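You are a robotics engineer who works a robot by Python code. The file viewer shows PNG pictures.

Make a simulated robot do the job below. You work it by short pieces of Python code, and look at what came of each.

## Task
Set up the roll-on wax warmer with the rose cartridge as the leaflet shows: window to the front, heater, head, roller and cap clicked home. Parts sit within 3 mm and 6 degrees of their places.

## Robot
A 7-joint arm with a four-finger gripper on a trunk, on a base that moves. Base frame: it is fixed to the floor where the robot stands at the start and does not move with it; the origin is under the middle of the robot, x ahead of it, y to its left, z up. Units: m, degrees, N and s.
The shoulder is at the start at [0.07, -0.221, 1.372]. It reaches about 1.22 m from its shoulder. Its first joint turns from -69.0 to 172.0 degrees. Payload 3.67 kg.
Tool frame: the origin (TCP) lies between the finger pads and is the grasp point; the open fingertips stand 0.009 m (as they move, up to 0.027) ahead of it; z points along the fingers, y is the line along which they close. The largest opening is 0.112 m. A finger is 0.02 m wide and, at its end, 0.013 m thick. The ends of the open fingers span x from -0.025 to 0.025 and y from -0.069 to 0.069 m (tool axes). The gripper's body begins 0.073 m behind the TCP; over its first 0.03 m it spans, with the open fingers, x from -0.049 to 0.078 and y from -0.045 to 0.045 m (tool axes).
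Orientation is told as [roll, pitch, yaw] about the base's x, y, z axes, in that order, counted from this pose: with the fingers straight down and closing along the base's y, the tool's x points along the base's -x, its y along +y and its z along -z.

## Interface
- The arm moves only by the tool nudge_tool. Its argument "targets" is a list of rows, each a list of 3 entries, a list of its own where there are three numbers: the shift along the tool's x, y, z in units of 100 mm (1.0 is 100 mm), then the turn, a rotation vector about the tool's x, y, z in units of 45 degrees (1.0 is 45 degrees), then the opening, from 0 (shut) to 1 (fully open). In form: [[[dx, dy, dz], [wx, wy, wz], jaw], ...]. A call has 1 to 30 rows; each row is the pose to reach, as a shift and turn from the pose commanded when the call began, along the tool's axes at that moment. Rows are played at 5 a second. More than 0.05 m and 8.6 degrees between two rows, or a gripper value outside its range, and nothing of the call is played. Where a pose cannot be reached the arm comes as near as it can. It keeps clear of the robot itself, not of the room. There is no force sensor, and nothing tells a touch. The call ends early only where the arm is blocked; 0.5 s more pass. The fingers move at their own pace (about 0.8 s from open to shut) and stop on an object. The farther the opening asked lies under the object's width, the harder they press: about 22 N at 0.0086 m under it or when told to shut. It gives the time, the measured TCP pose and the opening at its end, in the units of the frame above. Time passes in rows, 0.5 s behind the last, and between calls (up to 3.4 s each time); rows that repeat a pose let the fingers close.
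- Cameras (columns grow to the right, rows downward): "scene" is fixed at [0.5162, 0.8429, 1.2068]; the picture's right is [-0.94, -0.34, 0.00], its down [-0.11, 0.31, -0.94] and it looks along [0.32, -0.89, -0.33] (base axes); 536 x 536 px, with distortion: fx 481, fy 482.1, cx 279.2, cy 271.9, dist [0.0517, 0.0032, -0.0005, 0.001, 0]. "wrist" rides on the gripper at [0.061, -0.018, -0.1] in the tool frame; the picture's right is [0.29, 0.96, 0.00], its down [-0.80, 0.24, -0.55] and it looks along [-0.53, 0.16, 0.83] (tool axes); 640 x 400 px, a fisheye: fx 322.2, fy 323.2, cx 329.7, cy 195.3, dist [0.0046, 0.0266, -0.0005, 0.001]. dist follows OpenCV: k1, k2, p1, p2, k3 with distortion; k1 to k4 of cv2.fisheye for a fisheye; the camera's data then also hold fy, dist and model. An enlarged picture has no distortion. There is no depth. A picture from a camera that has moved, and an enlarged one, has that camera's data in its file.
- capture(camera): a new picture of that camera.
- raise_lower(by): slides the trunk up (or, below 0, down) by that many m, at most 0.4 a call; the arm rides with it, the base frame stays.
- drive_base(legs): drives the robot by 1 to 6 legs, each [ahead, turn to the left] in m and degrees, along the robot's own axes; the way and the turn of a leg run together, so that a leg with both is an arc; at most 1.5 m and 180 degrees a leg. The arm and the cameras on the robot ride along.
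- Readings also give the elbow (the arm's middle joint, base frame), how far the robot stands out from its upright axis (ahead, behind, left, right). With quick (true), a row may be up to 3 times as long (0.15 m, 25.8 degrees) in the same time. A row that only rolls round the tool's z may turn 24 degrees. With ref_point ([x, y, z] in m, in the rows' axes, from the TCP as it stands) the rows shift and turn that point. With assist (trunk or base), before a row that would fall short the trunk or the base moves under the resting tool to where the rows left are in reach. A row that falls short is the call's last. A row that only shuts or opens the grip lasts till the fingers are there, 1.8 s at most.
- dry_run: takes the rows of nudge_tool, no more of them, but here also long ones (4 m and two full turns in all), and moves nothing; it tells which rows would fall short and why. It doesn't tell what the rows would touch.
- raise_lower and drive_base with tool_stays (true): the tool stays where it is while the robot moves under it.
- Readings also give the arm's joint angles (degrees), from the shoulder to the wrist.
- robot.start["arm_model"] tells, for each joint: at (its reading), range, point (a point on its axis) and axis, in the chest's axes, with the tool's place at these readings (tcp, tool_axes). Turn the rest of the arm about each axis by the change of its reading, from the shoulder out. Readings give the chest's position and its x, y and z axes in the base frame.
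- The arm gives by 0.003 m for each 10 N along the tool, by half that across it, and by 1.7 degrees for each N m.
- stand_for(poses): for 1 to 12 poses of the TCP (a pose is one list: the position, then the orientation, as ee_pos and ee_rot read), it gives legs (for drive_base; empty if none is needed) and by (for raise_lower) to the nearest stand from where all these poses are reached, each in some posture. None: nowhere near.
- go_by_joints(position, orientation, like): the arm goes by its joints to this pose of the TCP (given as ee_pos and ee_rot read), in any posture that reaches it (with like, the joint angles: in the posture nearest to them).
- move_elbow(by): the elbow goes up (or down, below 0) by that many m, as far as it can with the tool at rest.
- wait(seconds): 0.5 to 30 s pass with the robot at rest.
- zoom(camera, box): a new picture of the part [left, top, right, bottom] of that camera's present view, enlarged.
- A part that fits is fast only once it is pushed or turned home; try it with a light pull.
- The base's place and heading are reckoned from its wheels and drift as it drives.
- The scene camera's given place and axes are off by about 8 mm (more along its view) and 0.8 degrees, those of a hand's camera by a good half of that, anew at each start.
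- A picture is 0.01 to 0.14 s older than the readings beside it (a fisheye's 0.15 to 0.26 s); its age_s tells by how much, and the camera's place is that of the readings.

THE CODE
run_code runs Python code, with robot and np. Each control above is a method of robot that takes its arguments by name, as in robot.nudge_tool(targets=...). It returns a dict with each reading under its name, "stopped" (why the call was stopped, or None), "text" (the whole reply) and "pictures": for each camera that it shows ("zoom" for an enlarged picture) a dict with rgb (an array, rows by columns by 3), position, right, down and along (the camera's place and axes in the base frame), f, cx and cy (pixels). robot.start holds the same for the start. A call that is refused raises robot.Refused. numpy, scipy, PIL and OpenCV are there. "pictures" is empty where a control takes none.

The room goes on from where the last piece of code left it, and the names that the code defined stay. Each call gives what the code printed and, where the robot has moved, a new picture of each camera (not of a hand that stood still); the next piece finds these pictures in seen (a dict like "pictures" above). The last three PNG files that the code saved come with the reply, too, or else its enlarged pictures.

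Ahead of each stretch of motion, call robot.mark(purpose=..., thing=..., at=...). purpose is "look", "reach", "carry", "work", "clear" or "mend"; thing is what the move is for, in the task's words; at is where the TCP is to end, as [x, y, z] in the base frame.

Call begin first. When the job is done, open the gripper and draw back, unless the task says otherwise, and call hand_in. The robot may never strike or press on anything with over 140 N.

Request:
begin()

```text
The code runs in /workdir/runs/start0.
t: 0.0
ee_pos: [0.4813, -0.5862, 1.0878]
ee_rot: [-0.1, 0.0, -0.1]
width: 0.1119
joint angles: [144.4, 19.3, -37.1, 121.5, 22.8, -20.8, -61.9]
elbow: [0.3784, -0.4136, 1.7493]
trunk travel left (down, up): [-0.82, 0.02]
robot x, y, heading: [0.0, 0.0013, 0.3]
stands out: [0.546, 0.28, 0.3, 0.664]
chest position: [0.0002, -0.0015, 1.3727]
chest axes: [[1.0, 0.0, -0.0002], [0.0, 1.0, 0.0005], [0.0002, -0.0005, 1.0]]
at 0 s; pictures: scene, wrist
```

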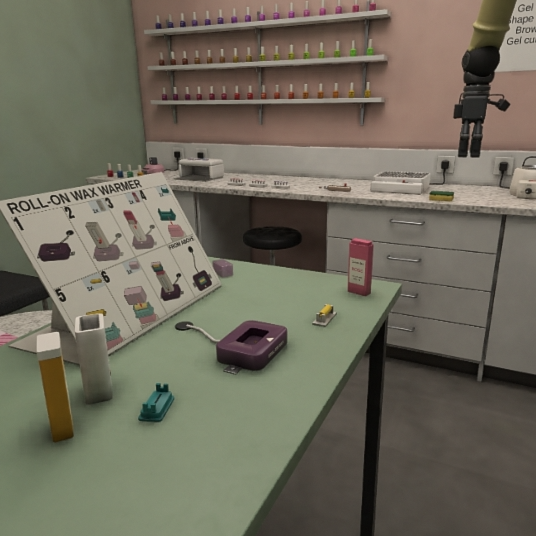

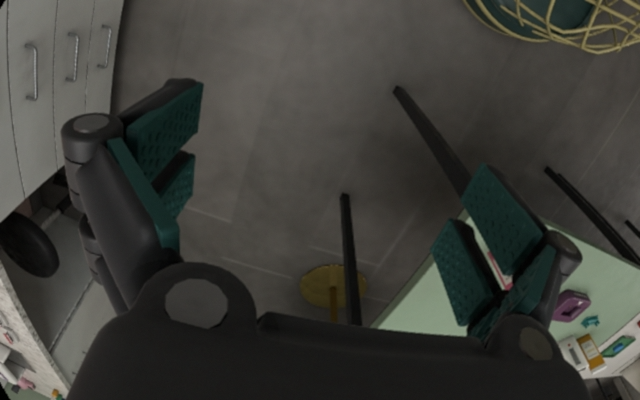

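```python
from PIL import Image
print(robot.start.keys())
print(robot.start['arm_model'])
for k,v in robot.start['pictures'].items():
    print(k,{a:b for a,b in v.items() if a!='rgb'})
def sv(p,name,sc=1):
    im=Image.fromarray(p['rgb'])
    if sc!=1: im=im.resize((int(im.width*sc),int(im.height*sc)),Image.LANCZOS)
    im.save(name)
z1=robot.zoom(camera='scene',box=[0,160,230,390])['pictures']['zoom']
sv(z1,'z1.png',2)
print({a:b for a,b in z1.items() if a!='rgb'}, z1['rgb'].shape)
```

```text
dict_keys(['stopped', 'text', 't', 'ee_pos', 'ee_rot', 'width', 'joint angles', 'elbow', 'trunk travel left (down, up)', 'robot x, y, heading', 'stands out', 'chest position', 'chest axes', 'pictures', 'arm_model'])
{'at': [144.4, 19.26, -37.12, 121.54, 22.79, -20.75, -61.95], 'range': [[-66.0, 170.0], [-23.0, 147.0], [-147.0, 147.0], [2.0, 144.0], [-164.0, 164.0], [-115.0, 115.0], [-172.0, 172.0]], 'point': [[0.0698, -0.1354, 0.0002], [0.0698, -0.2207, 0.0002], [0.1555, -0.2721, 0.12], [0.3749, -0.4129, 0.3767], [0.4278, -0.4822, 0.245], [0.4822, -0.5845, -0.0601], [0.4822, -0.5846, -0.1151]], 'axis': [[0.0, -1.0, 0.0005], [0.8132, -0.0003, -0.5819], [0.5494, -0.3294, 0.7679], [0.6438, 0.7527, -0.1376], [0.1667, -0.3135, -0.9348], [-0.8828, -0.4697, 0.0001], [0.0003, -0.0007, -1.0]], 'slides': [False, False, False, False, False, False, False], 'tcp': [0.4823, -0.5847, -0.2816], 'tool_axes': [[-1.0, 0.0006, -0.0003], [0.0006, 1.0, -0.0007], [0.0003, -0.0007, -1.0]]}
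scene {'position': array([0.5162, 0.8429, 1.2068]), 'right': array([-0.942 , -0.3355,  0.    ]), 'down': array([-0.1099,  0.3087, -0.9448]), 'along': array([ 0.317 , -0.89  , -0.3277]), 'f': 481.0, 'cx': 279.2, 'cy': 271.9, 'fy': 482.1, 'dist': array([ 0.0517,  0.0032, -0.0005,  0.001 ,  0.    ]), 'model': 'radial', 'age_s': 0.095}
wrist {'position': array([ 0.4221, -0.6038,  1.19  ]), 'right': array([-2.887e-01,  9.574e-01, -9.000e-04]), 'down': array([0.7968, 0.2407, 0.5542]), 'along': array([ 0.5309,  0.1592, -0.8324]), 'f': 322.2, 'cx': 329.7, 'cy': 195.3, 'fy': 323.2, 'dist': array([ 0.0046,  0.0266, -0.0005,  0.001 ]), 'model': 'fisheye', 'age_s': 0.195}
{'position': array([0.5162, 0.8429, 1.2068]), 'right': array([-0.942 , -0.3355,  0.    ]), 'down': array([-0.1099,  0.3087, -0.9448]), 'along': array([ 0.317 , -0.89  , -0.3277]), 'f': 1127.2, 'cx': 647.5, 'cy': 260.6, 'age_s': 0.095} (536, 536, 3)
at 0 s; pictures: z1.png
```

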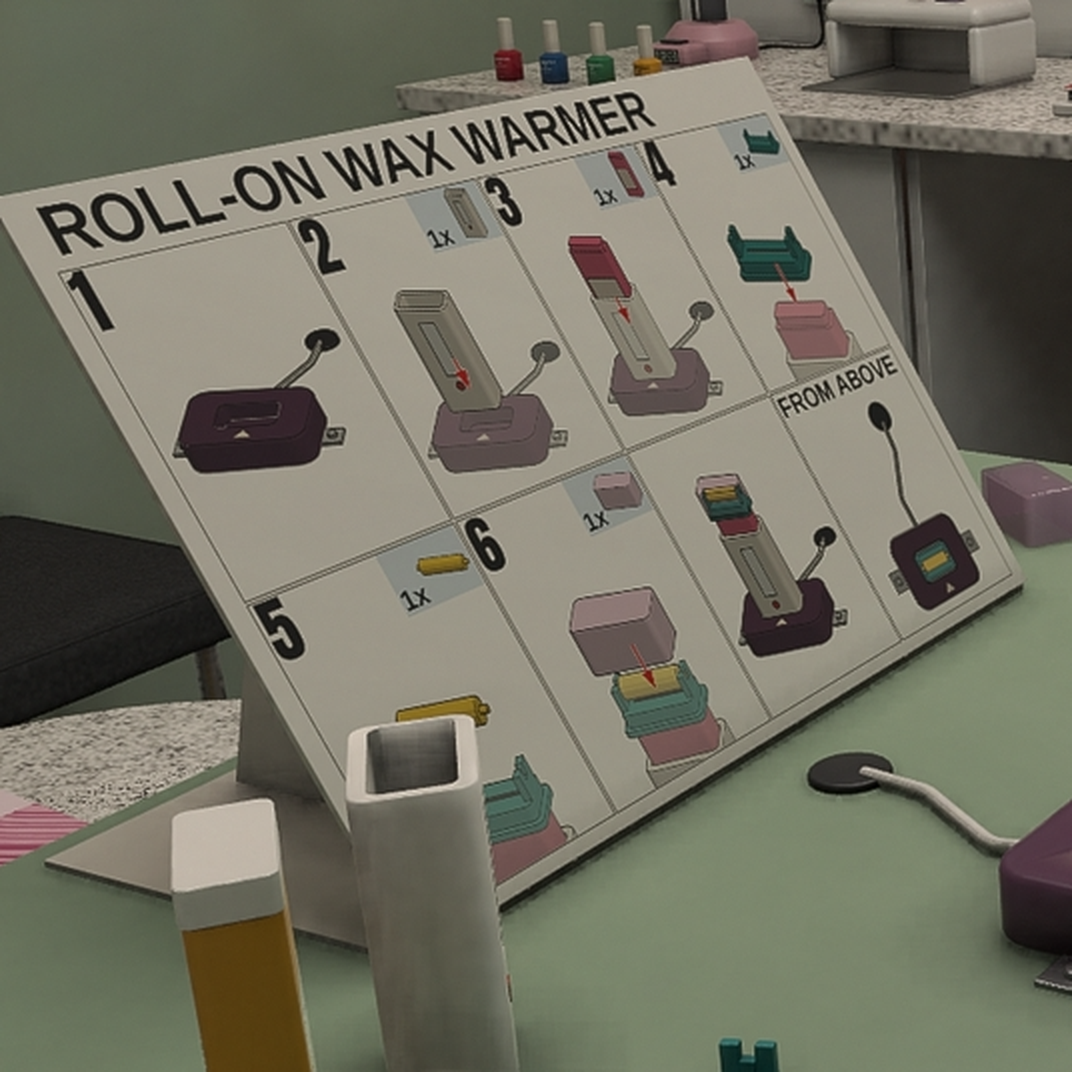

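```python
def Z(box,name,cam='scene',sc=2):
    p=robot.zoom(camera=cam,box=box)['pictures']['zoom']; sv(p,name,sc); return p
a=Z([60,180,150,270],'a.png')
b=Z([120,170,210,260],'b.png')
c=Z([110,250,200,340],'c.png')
```

```text
at 0 s; pictures: a.png, b.png, c.png
```

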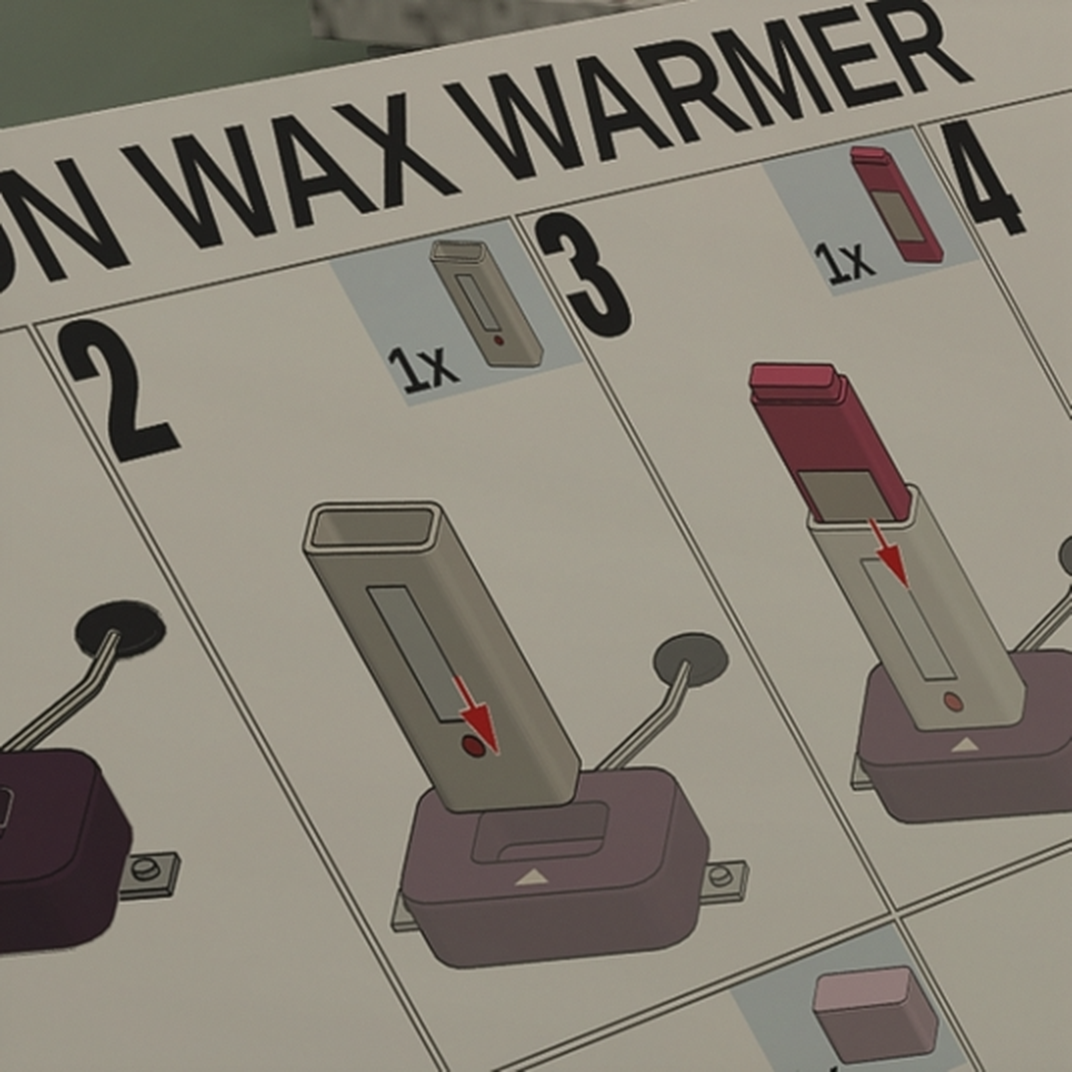

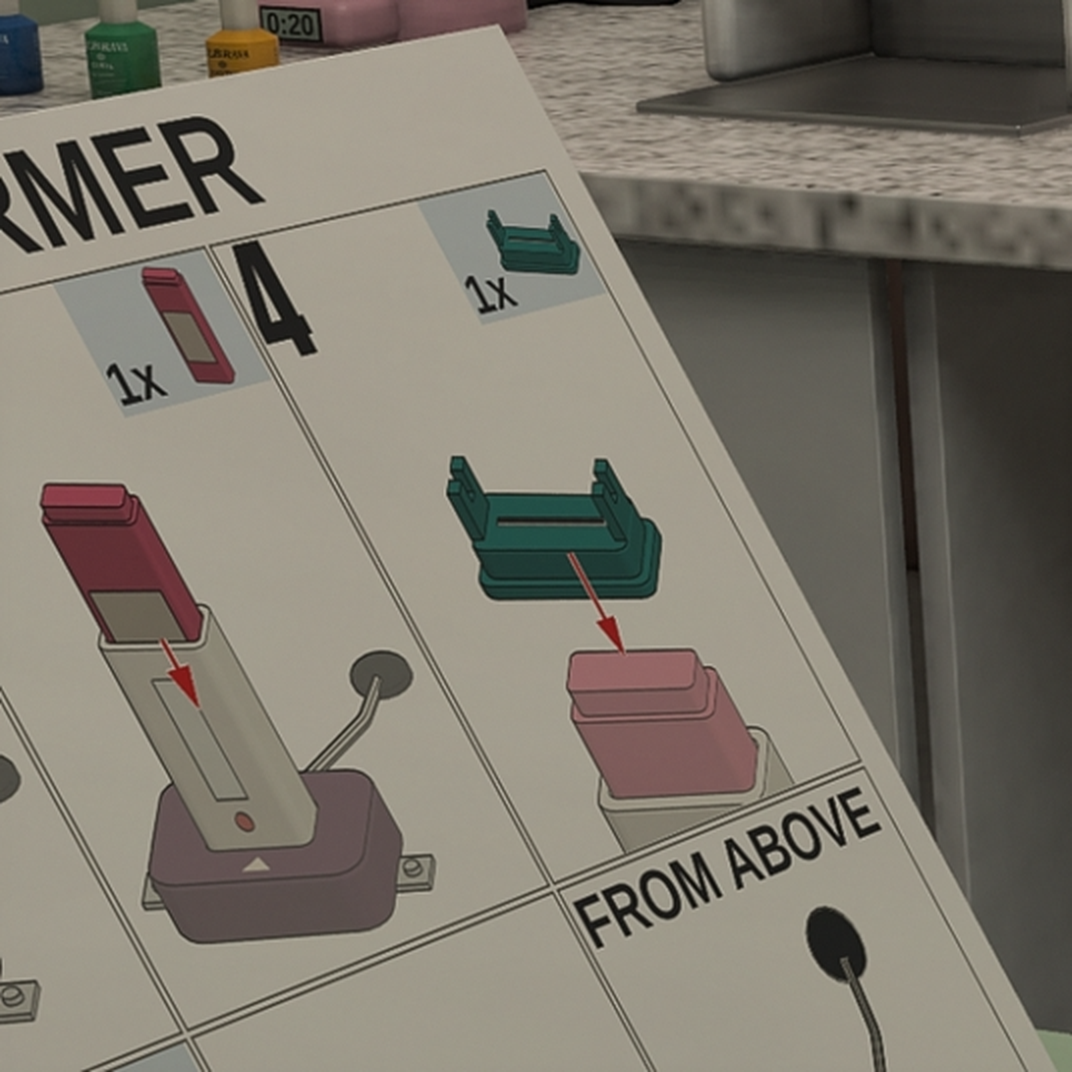

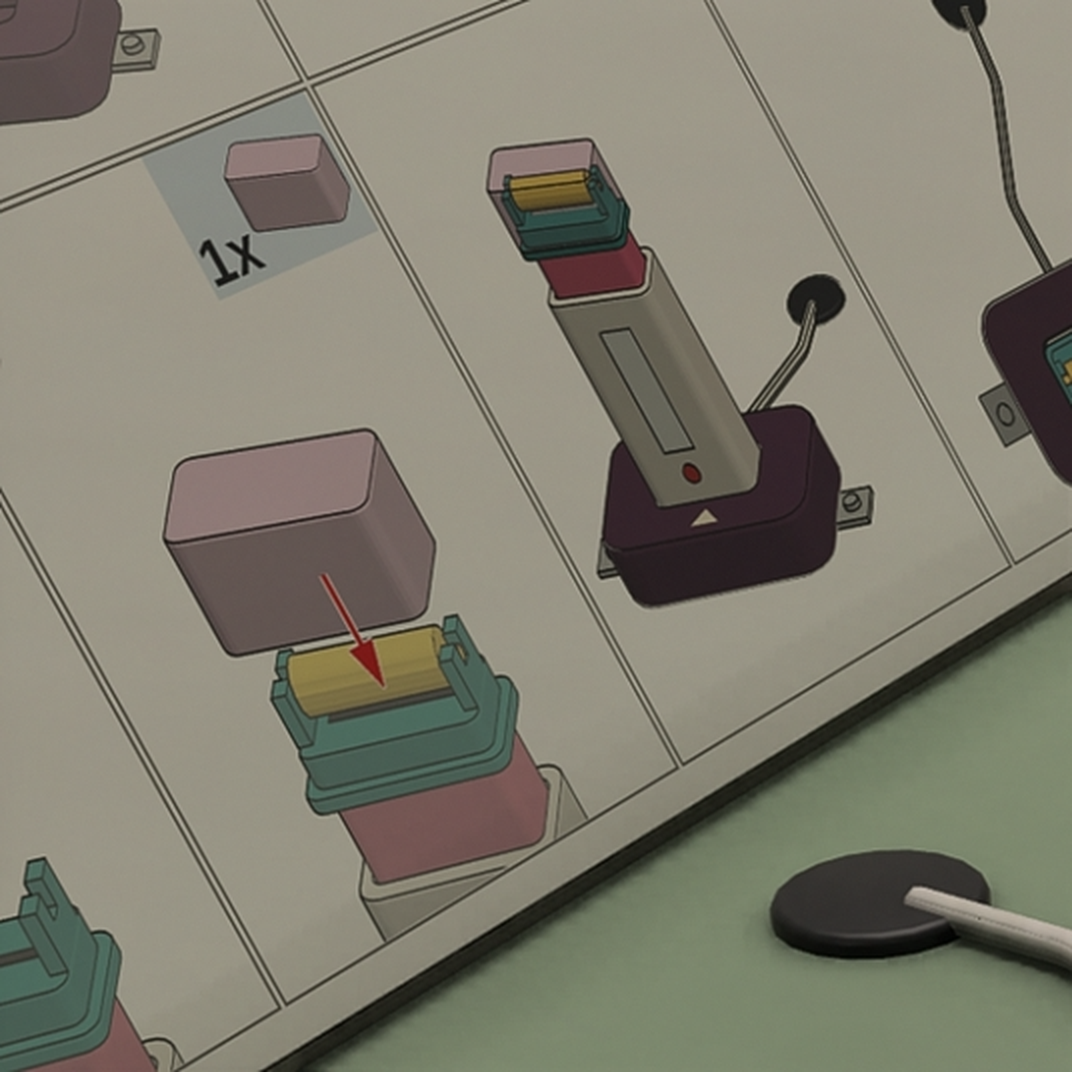

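```python
zb=Z([205,300,295,390],'a.png')
zh=Z([20,305,160,445],'b.png')
zt=Z([125,370,185,430],'c.png')
```

```text
at 0 s; pictures: a.png, b.png, c.png
```

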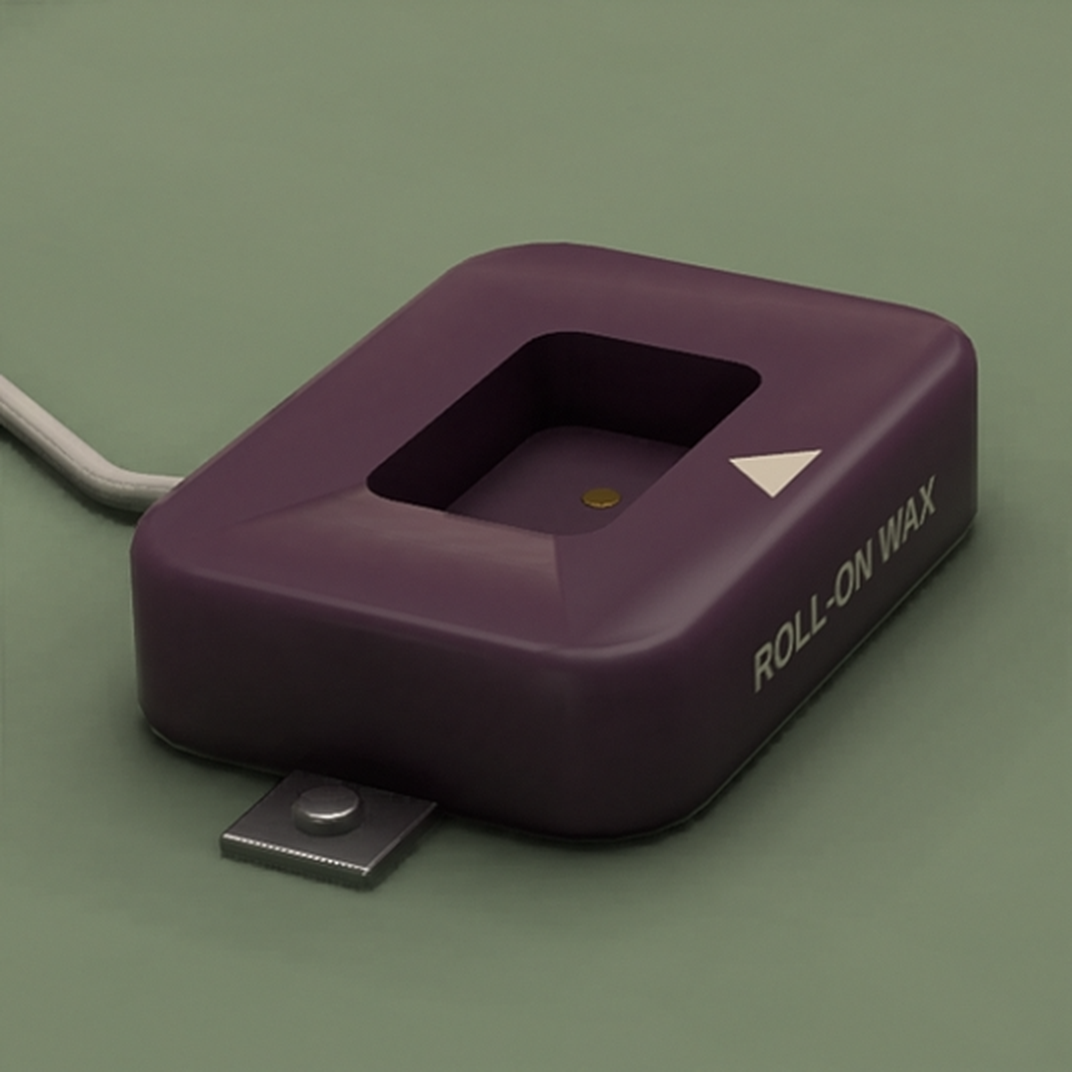

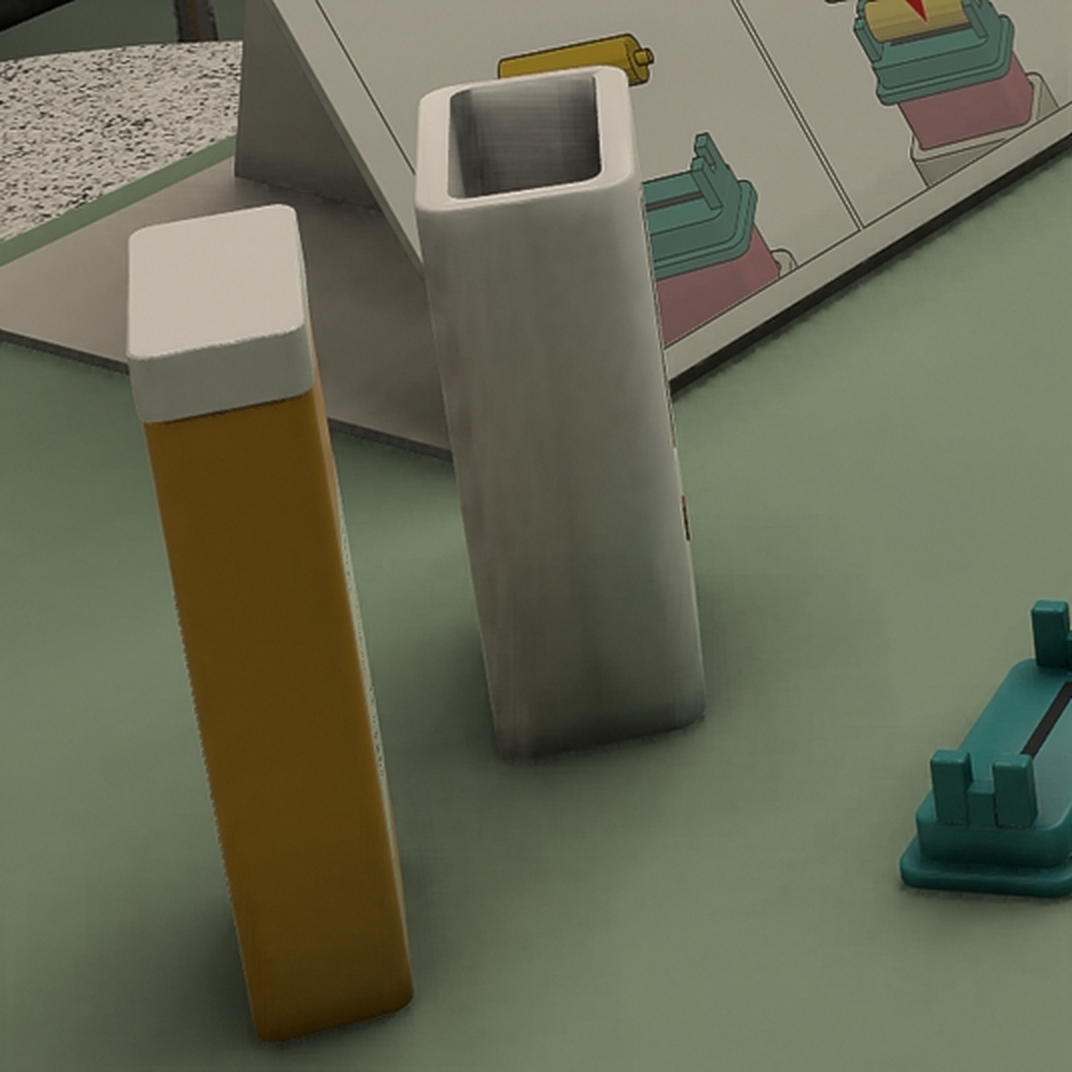

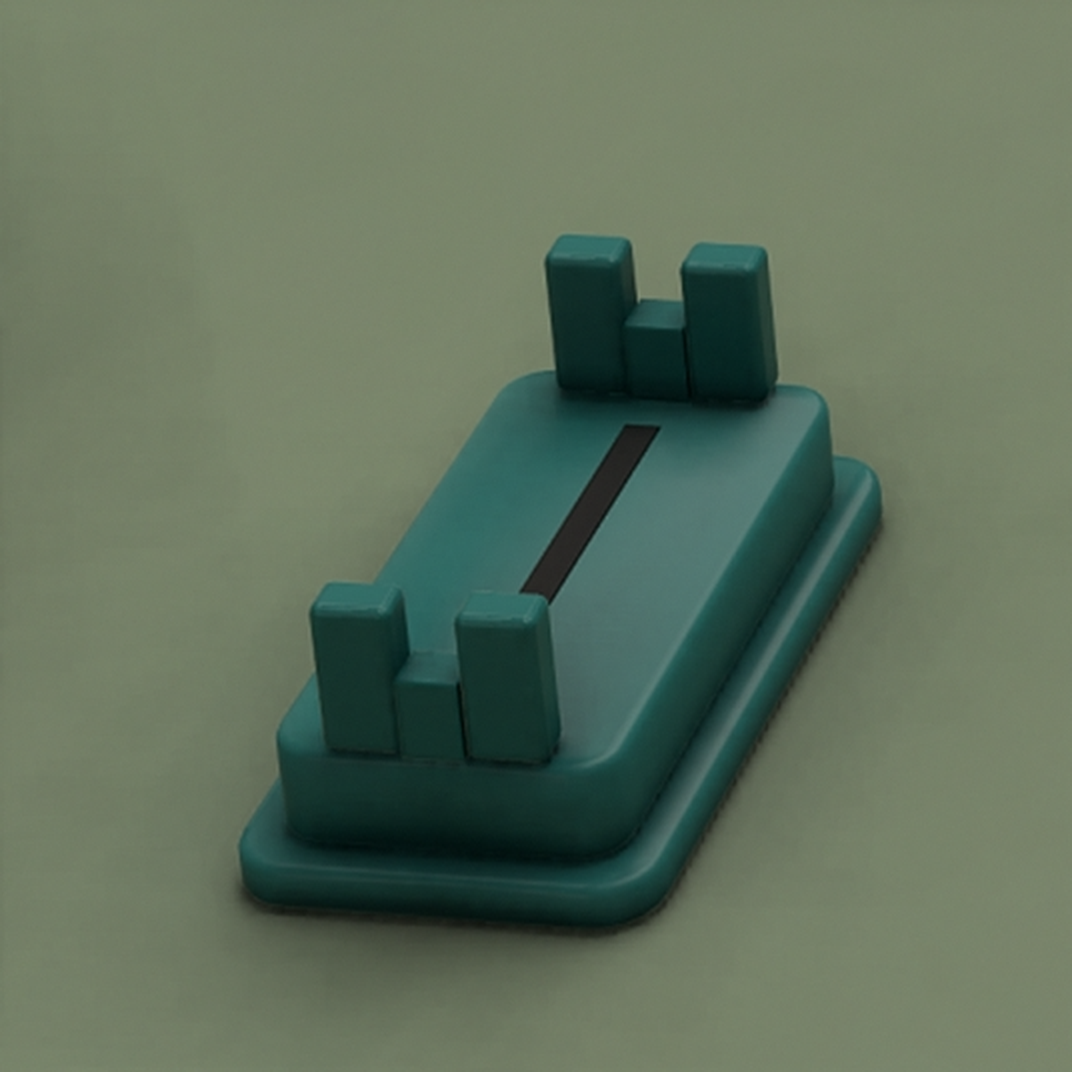

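```python
zr=Z([300,290,350,340],'a.png')
zc=Z([320,228,400,308],'b.png')
zp=Z([195,240,255,300],'c.png')
```

```text
at 0 s; pictures: a.png, b.png, c.png
```

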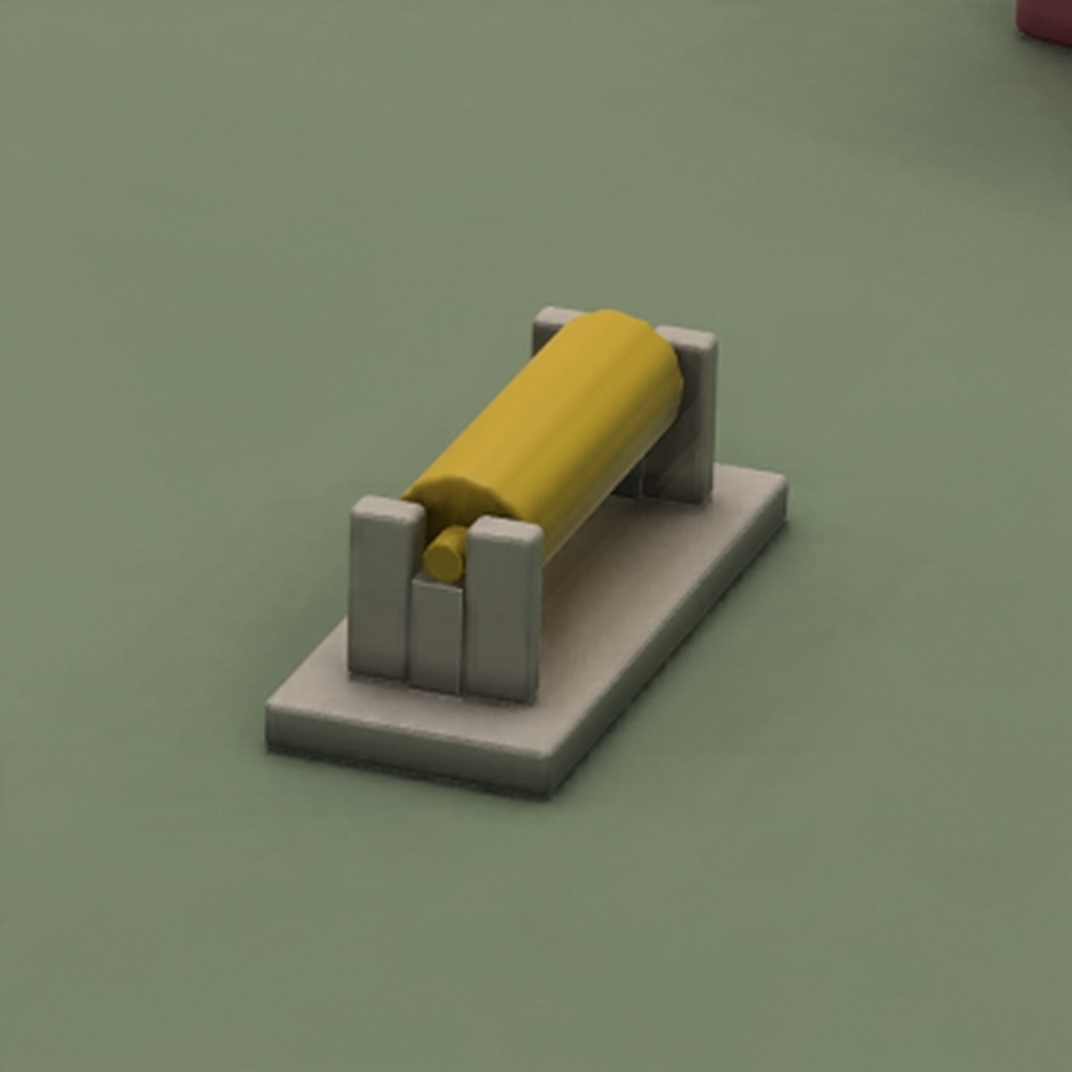

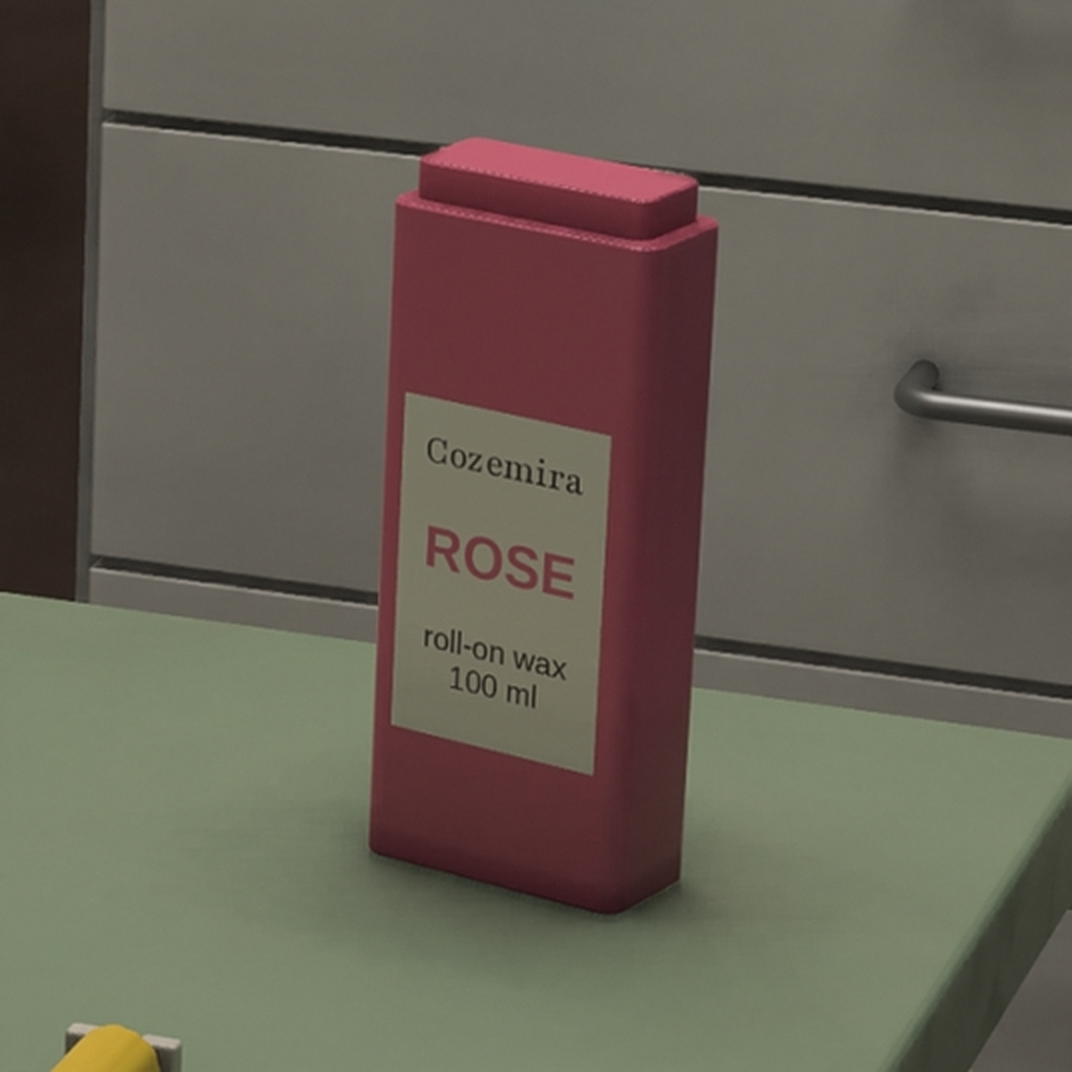

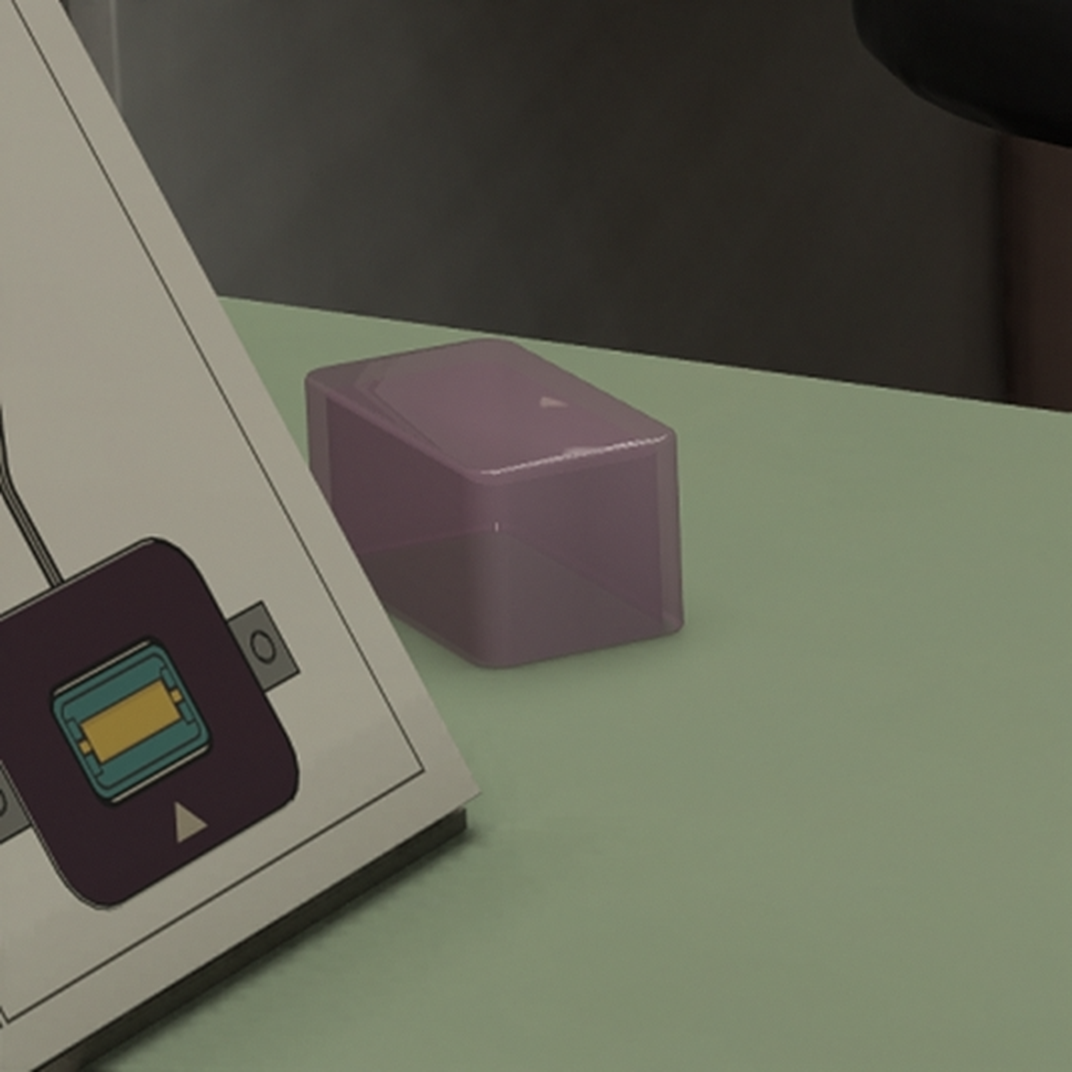

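```python
sv(robot.start['pictures']['wrist'],'w0.png',2)
w1=Z([520,270,640,390],'b.png','wrist')
w2=Z([440,190,560,310],'c.png','wrist')
for w in (w1,w2): print({a:b for a,b in w.items() if a!='rgb'}, w['rgb'].shape)
```

```text
{'position': array([ 0.4221, -0.6038,  1.19  ]), 'right': array([-2.887e-01,  9.574e-01, -9.000e-04]), 'down': array([0.7968, 0.2407, 0.5542]), 'along': array([ 0.5309,  0.1592, -0.8324]), 'f': 681.8, 'cx': -463.5, 'cy': -115.8, 'age_s': 0.195} (640, 640, 3)
{'position': array([ 0.4221, -0.6038,  1.19  ]), 'right': array([-2.887e-01,  9.574e-01, -9.000e-04]), 'down': array([0.7968, 0.2407, 0.5542]), 'along': array([ 0.5309,  0.1592, -0.8324]), 'f': 1177.1, 'cx': -419.3, 'cy': 68.4, 'age_s': 0.195} (640, 640, 3)
at 0 s; pictures: w0.png, b.png, c.png
```

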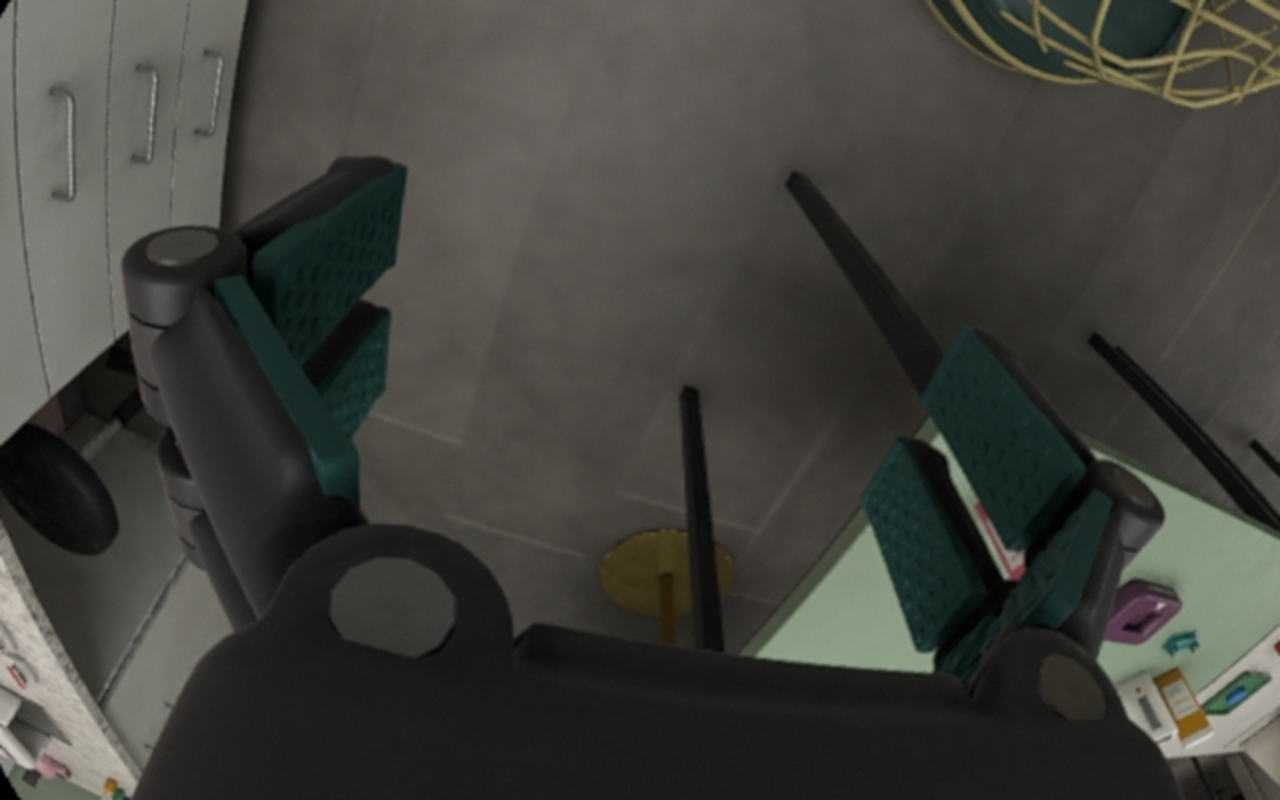

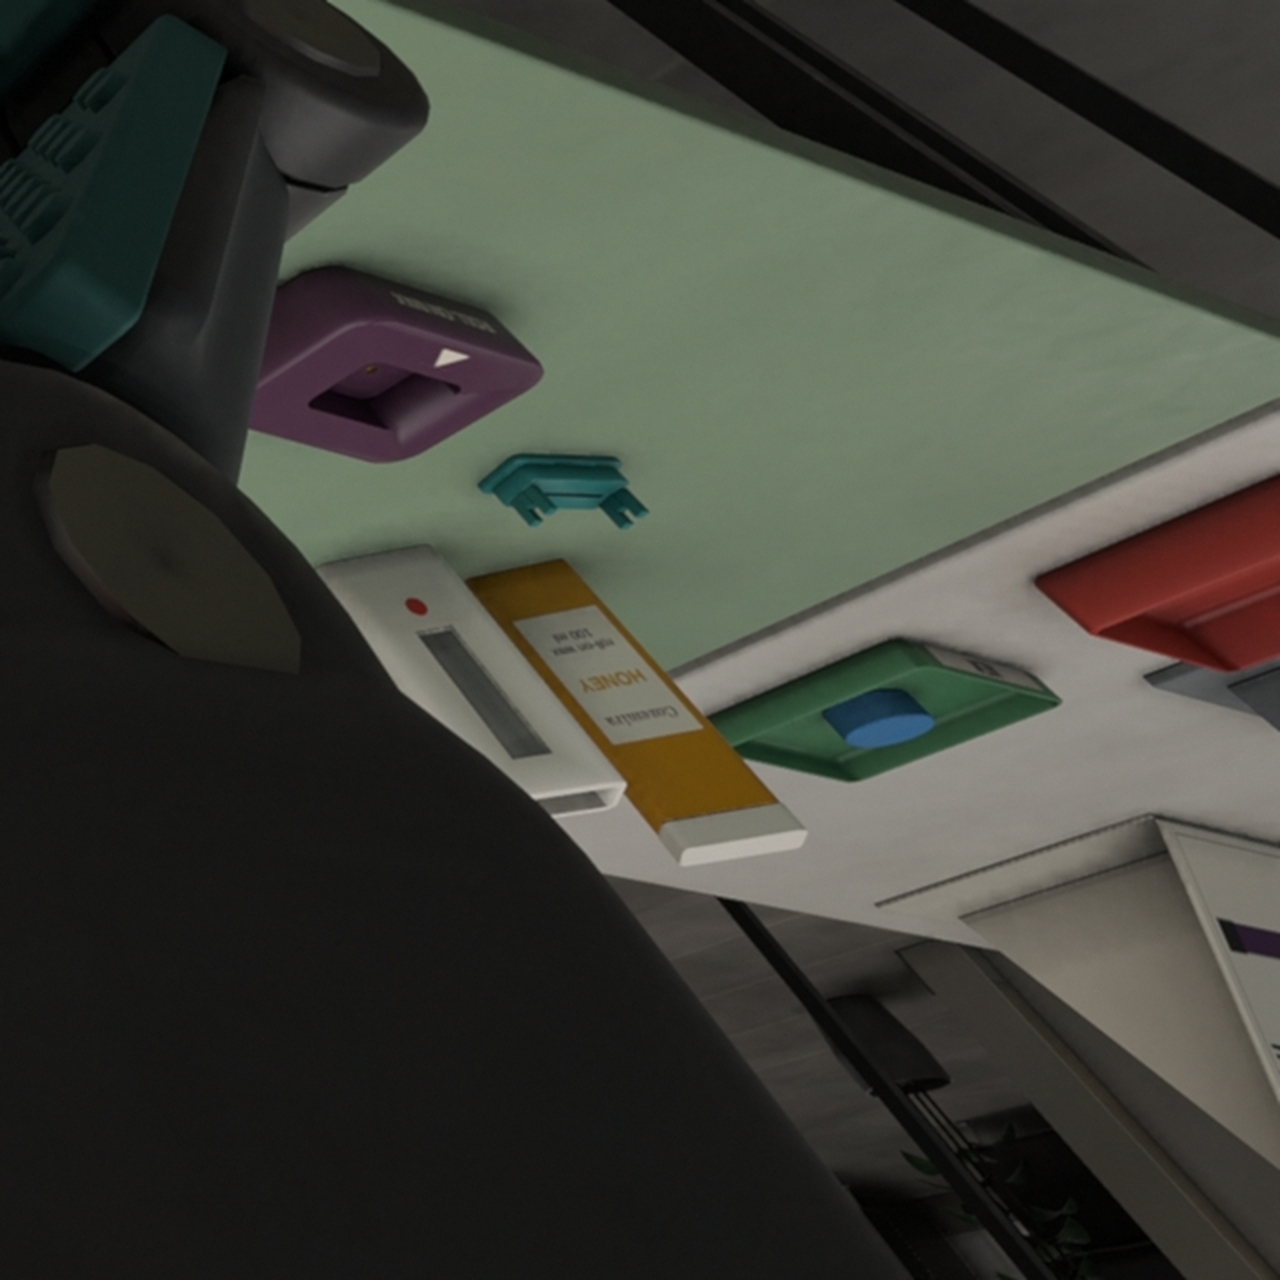

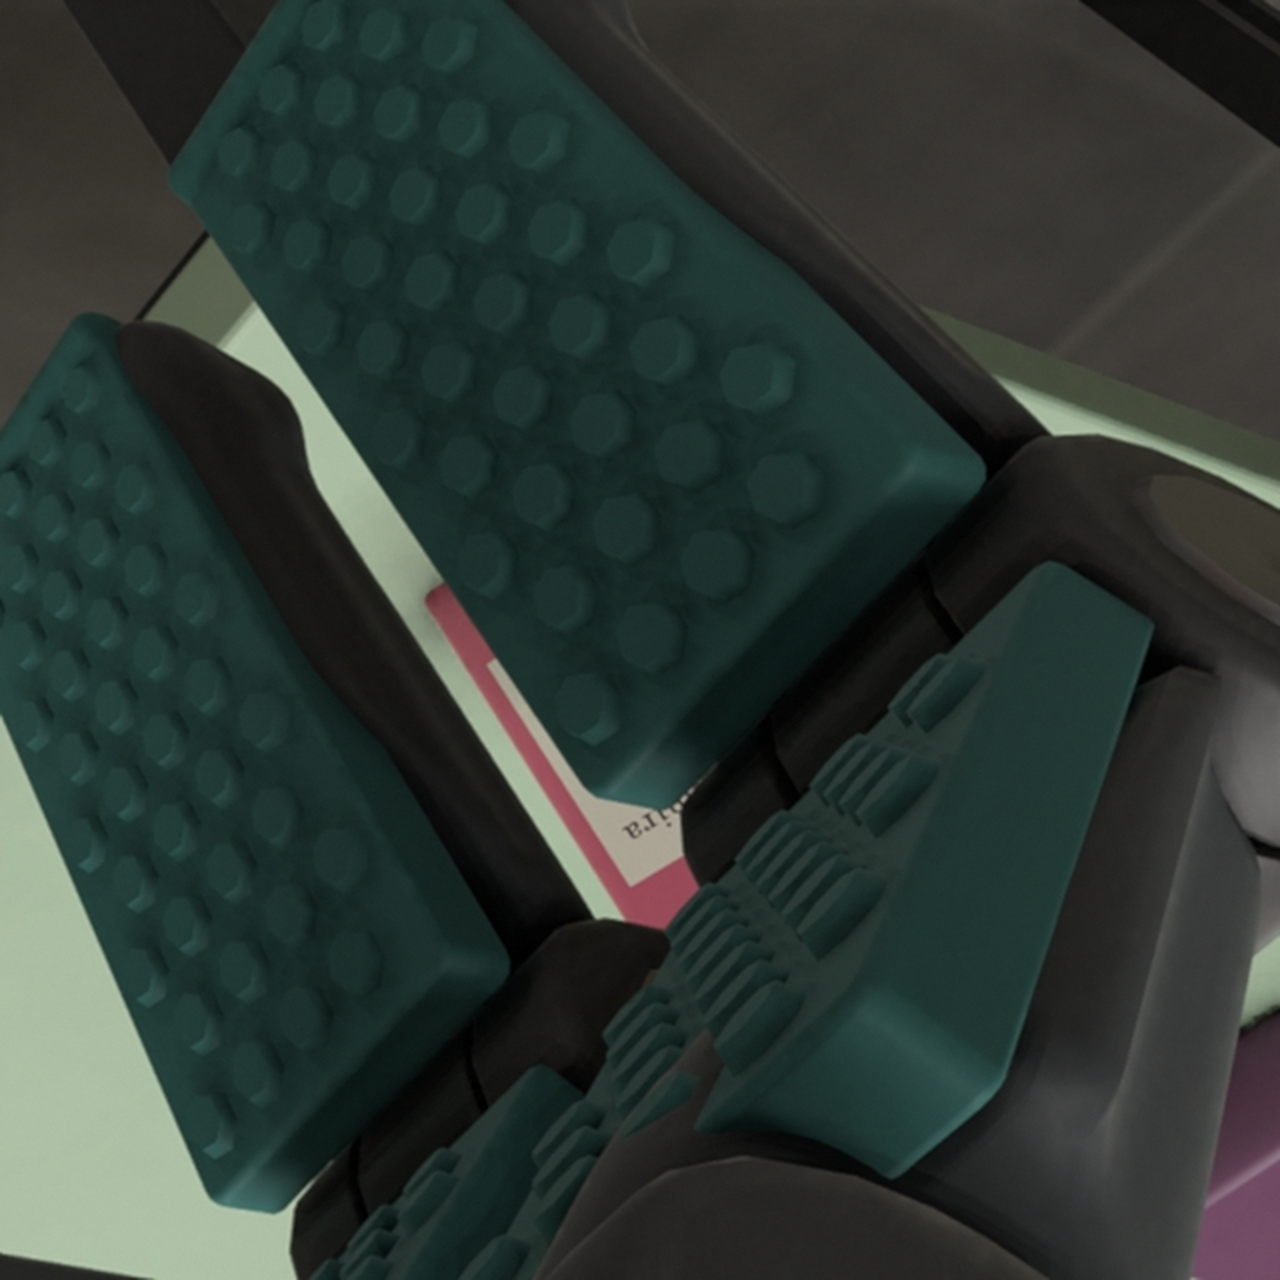

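```python
import cv2
from scipy.spatial.transform import Rotation as Rot
from scipy.optimize import least_squares
np.set_printoptions(precision=4,suppress=True,linewidth=150)
def camR(p): 
    R=np.array([p['right'],p['down'],p['along']]).T
    u,s,vt=np.linalg.svd(R); return u@vt
def ray(p,u,v,sc=2):
    u=(u+0.5)/sc-0.5; v=(v+0.5)/sc-0.5
    if p.get('model')=='fisheye':
        K=np.array([[p['f'],0,p['cx']],[0,p['fy'],p['cy']],[0,0,1]])
        x,y=cv2.fisheye.undistortPoints(np.array([[[u,v]]],float),K,np.array(p['dist']))[0,0]
    elif p.get('model')=='radial':
        K=np.array([[p['f'],0,p['cx']],[0,p['fy'],p['cy']],[0,0,1]])
        x,y=cv2.undistortPoints(np.array([[[u,v]]],float),K,np.array(p['dist']))[0,0]
    else:
        x=(u-p['cx'])/p['f']; y=(v-p['cy'])/p['f']
    d=camR(p)@np.array([x,y,1.]); return np.array(p['position']),d/np.linalg.norm(d)
def tri(*rays):
    A=np.zeros((3,3));b=np.zeros(3)
    for o,d in rays:
        M=np.eye(3)-np.outer(d,d);A+=M;b+=M@o
    X=np.linalg.solve(A,b)
    return X,[float(np.linalg.norm(np.cross(X-o,d))) for o,d in rays]
def onz(r,z):
    o,d=r; return o+d*(z-o[2])/d[2]
for a,b in [((729,461),(436,367)),((821,450),(445,348)),((773,497),(468,357)),((600,496),(371,370))]:
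    print(tri(ray(zb,*a),ray(w1,*b)))
print('dot',tri(ray(zh,686,518),ray(w1,416,606)))
print('heater bottom front near',tri(ray(zh,704,718),ray(w1,430,546)))
print('heater top front near',tri(ray(zh,638,185),ray(w1,626,790)))
print('honey bottom front near',tri(ray(zh,413,1000),ray(w1,563,561)))
print('head near front prong',tri(ray(zt,503,603),ray(w1,644,513)))
print('head far front prong',tri(ray(zt,724,253),ray(w1,551,511)))
```

```text
(array([0.787 , 0.1484, 0.8269]), [0.0004955096621651583, 0.0004955096621649828])
(array([0.7751, 0.1412, 0.8268]), [0.0009896848663746587, 0.0009896848663746834])
(array([0.7771, 0.1564, 0.8266]), [0.0005772152901594109, 0.0005772152901596315])
(array([0.8089, 0.1446, 0.8156]), [0.0004585120582307202, 0.0004585120582307036])
dot (array([0.9699, 0.3254, 0.8242]), [0.0010021163227479162, 0.001002116322748002])
heater bottom front near (array([0.9534, 0.3468, 0.7964]), [0.00028584207994378474, 0.00028584207994392444])
heater top front near (array([0.9529, 0.3471, 0.9108]), [0.0010649227682449263, 0.0010649227682449512])
honey bottom front near (array([0.9459, 0.4335, 0.7961]), [0.000814813732799636, 0.0008148137327996598])
head near front prong (array([0.8658, 0.3694, 0.8204]), [0.0018779763026344986, 0.0018779763026346497])
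head far front prong (array([0.8771, 0.3211, 0.8205]), [0.0013543328796556636, 0.0013543328796558239])
at 0 s; pictures: none, as the robot has not moved
```

```python
zT=0.797
S0=robot.start['pictures']['scene']
def P(p,u,v,z,sc=2): return onz(ray(p,u,v,sc),z)
print('socket corners',[P(zb,*q,0.827) for q in [(360,490),(553,326),(772,372),(592,543)]])
print('heater top',[P(zh,*q,0.911) for q in [(415,212),(638,185),(628,63),(418,92)]])
print('heater top in',[P(zh,*q,0.911) for q in [(447,202),(602,180),(598,70),(449,90)]])
print('honey bot',[P(zh,*q,zT) for q in [(258,1044),(415,1003)]])
print('head flange',[P(zt,*q,zT) for q in [(238,905),(648,932),(888,520)]])
print('roller stand',[P(zr,*q,zT) for q in [(266,752),(550,799),(789,520)]])
print('cart bot',[P(zc,*q,zT) for q in [(368,852),(617,918),(684,880)]])
print('cap bot',[P(zp,*q,zT) for q in [(488,672),(688,630)]])
print('leaflet',[P(z1,*q,zT) for q in [(1024,594),(500,915),(45,862)]])
print('table edge',[P(S0,*q,zT,1) for q in [(402,284),(245,535),(240,260)]])
def height(p,uv,xy,sc=2):
    o,d=ray(p,*uv,sc); t=np.dot(np.array(xy)-o[:2],d[:2])/np.dot(d[:2],d[:2]); return o+d*t
print('cart top',height(zc,(650,250),P(zc,617,918,zT)[:2]))
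print('cap top',height(zp,(483,476),P(zp,488,672,zT)[:2]))
print('honey top',height(zh,(305,330),P(zh,415,1003,zT)[:2]))
# leaflet top
A=P(z1,1024,594,zT);B=P(z1,500,915,zT)
print(A,B)
print(robot.start['text'])
```

```text
socket corners [array([0.834 , 0.1742, 0.827 ]), array([0.8288, 0.1152, 0.827 ]), array([0.7919, 0.1188, 0.827 ]), array([0.7966, 0.1779, 0.827 ])]
heater top [array([0.981 , 0.3715, 0.911 ]), array([0.9507, 0.349 , 0.911 ]), array([0.9882, 0.3048, 0.911 ]), array([1.0171, 0.3296, 0.911 ])]
heater top in [array([0.9784, 0.3663, 0.911 ]), array([0.9583, 0.3495, 0.911 ]), array([0.9915, 0.3095, 0.911 ]), array([1.0121, 0.3268, 0.911 ])]
honey bot [array([0.9625, 0.4517, 0.797 ]), array([0.9453, 0.4342, 0.797 ])]
head flange [array([0.8863, 0.3798, 0.797 ]), array([0.8548, 0.3722, 0.797 ]), array([0.8664, 0.3183, 0.797 ])]
roller stand [array([0.744 , 0.0086, 0.797 ]), array([0.7169, 0.0095, 0.797 ]), array([ 0.7106, -0.0584,  0.797 ])]
cart bot [array([ 0.7169, -0.1922,  0.797 ]), array([ 0.6709, -0.1763,  0.797 ]), array([ 0.6632, -0.1974,  0.797 ])]
cap bot [array([ 1.0326, -0.181 ,  0.797 ]), array([ 1.0136, -0.2065,  0.797 ])]
leaflet [array([ 1.0049, -0.1183,  0.797 ]), array([1.0406, 0.2457, 0.797 ]), array([1.2333, 0.2701, 0.797 ])]
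table edge [array([ 0.6034, -0.2857,  0.797 ]), array([0.6751, 0.4996, 0.797 ]), array([ 1.05  , -0.3288,  0.797 ])]
cart top [ 0.6724 -0.1761  0.914 ]
cap top [ 1.0323 -0.1812  0.826 ]
honey top [0.9452 0.4341 0.9252]
[ 1.0049 -0.1183  0.797 ] [1.0406 0.2457 0.797 ]
t: 0.0
ee_pos: [0.4813, -0.5862, 1.0878]
ee_rot: [-0.1, 0.0, -0.1]
width: 0.1119
joint angles: [144.4, 19.3, -37.1, 121.5, 22.8, -20.8, -61.9]
elbow: [0.3784, -0.4136, 1.7493]
trunk travel left (down, up): [-0.82, 0.02]
robot x, y, heading: [0.0, 0.0013, 0.3]
stands out: [0.546, 0.28, 0.3, 0.664]
chest position: [0.0002, -0.0015, 1.3727]
chest axes: [[1.0, 0.0, -0.0002], [0.0, 1.0, 0.0005], [0.0002, -0.0005, 1.0]]
at 0 s; pictures: none, as the robot has not moved
```

```python
zg=Z([430,70,530,170],'a.png')
sv(S0,'b.png',2)
```

```text
at 0 s; pictures: a.png, b.png
```

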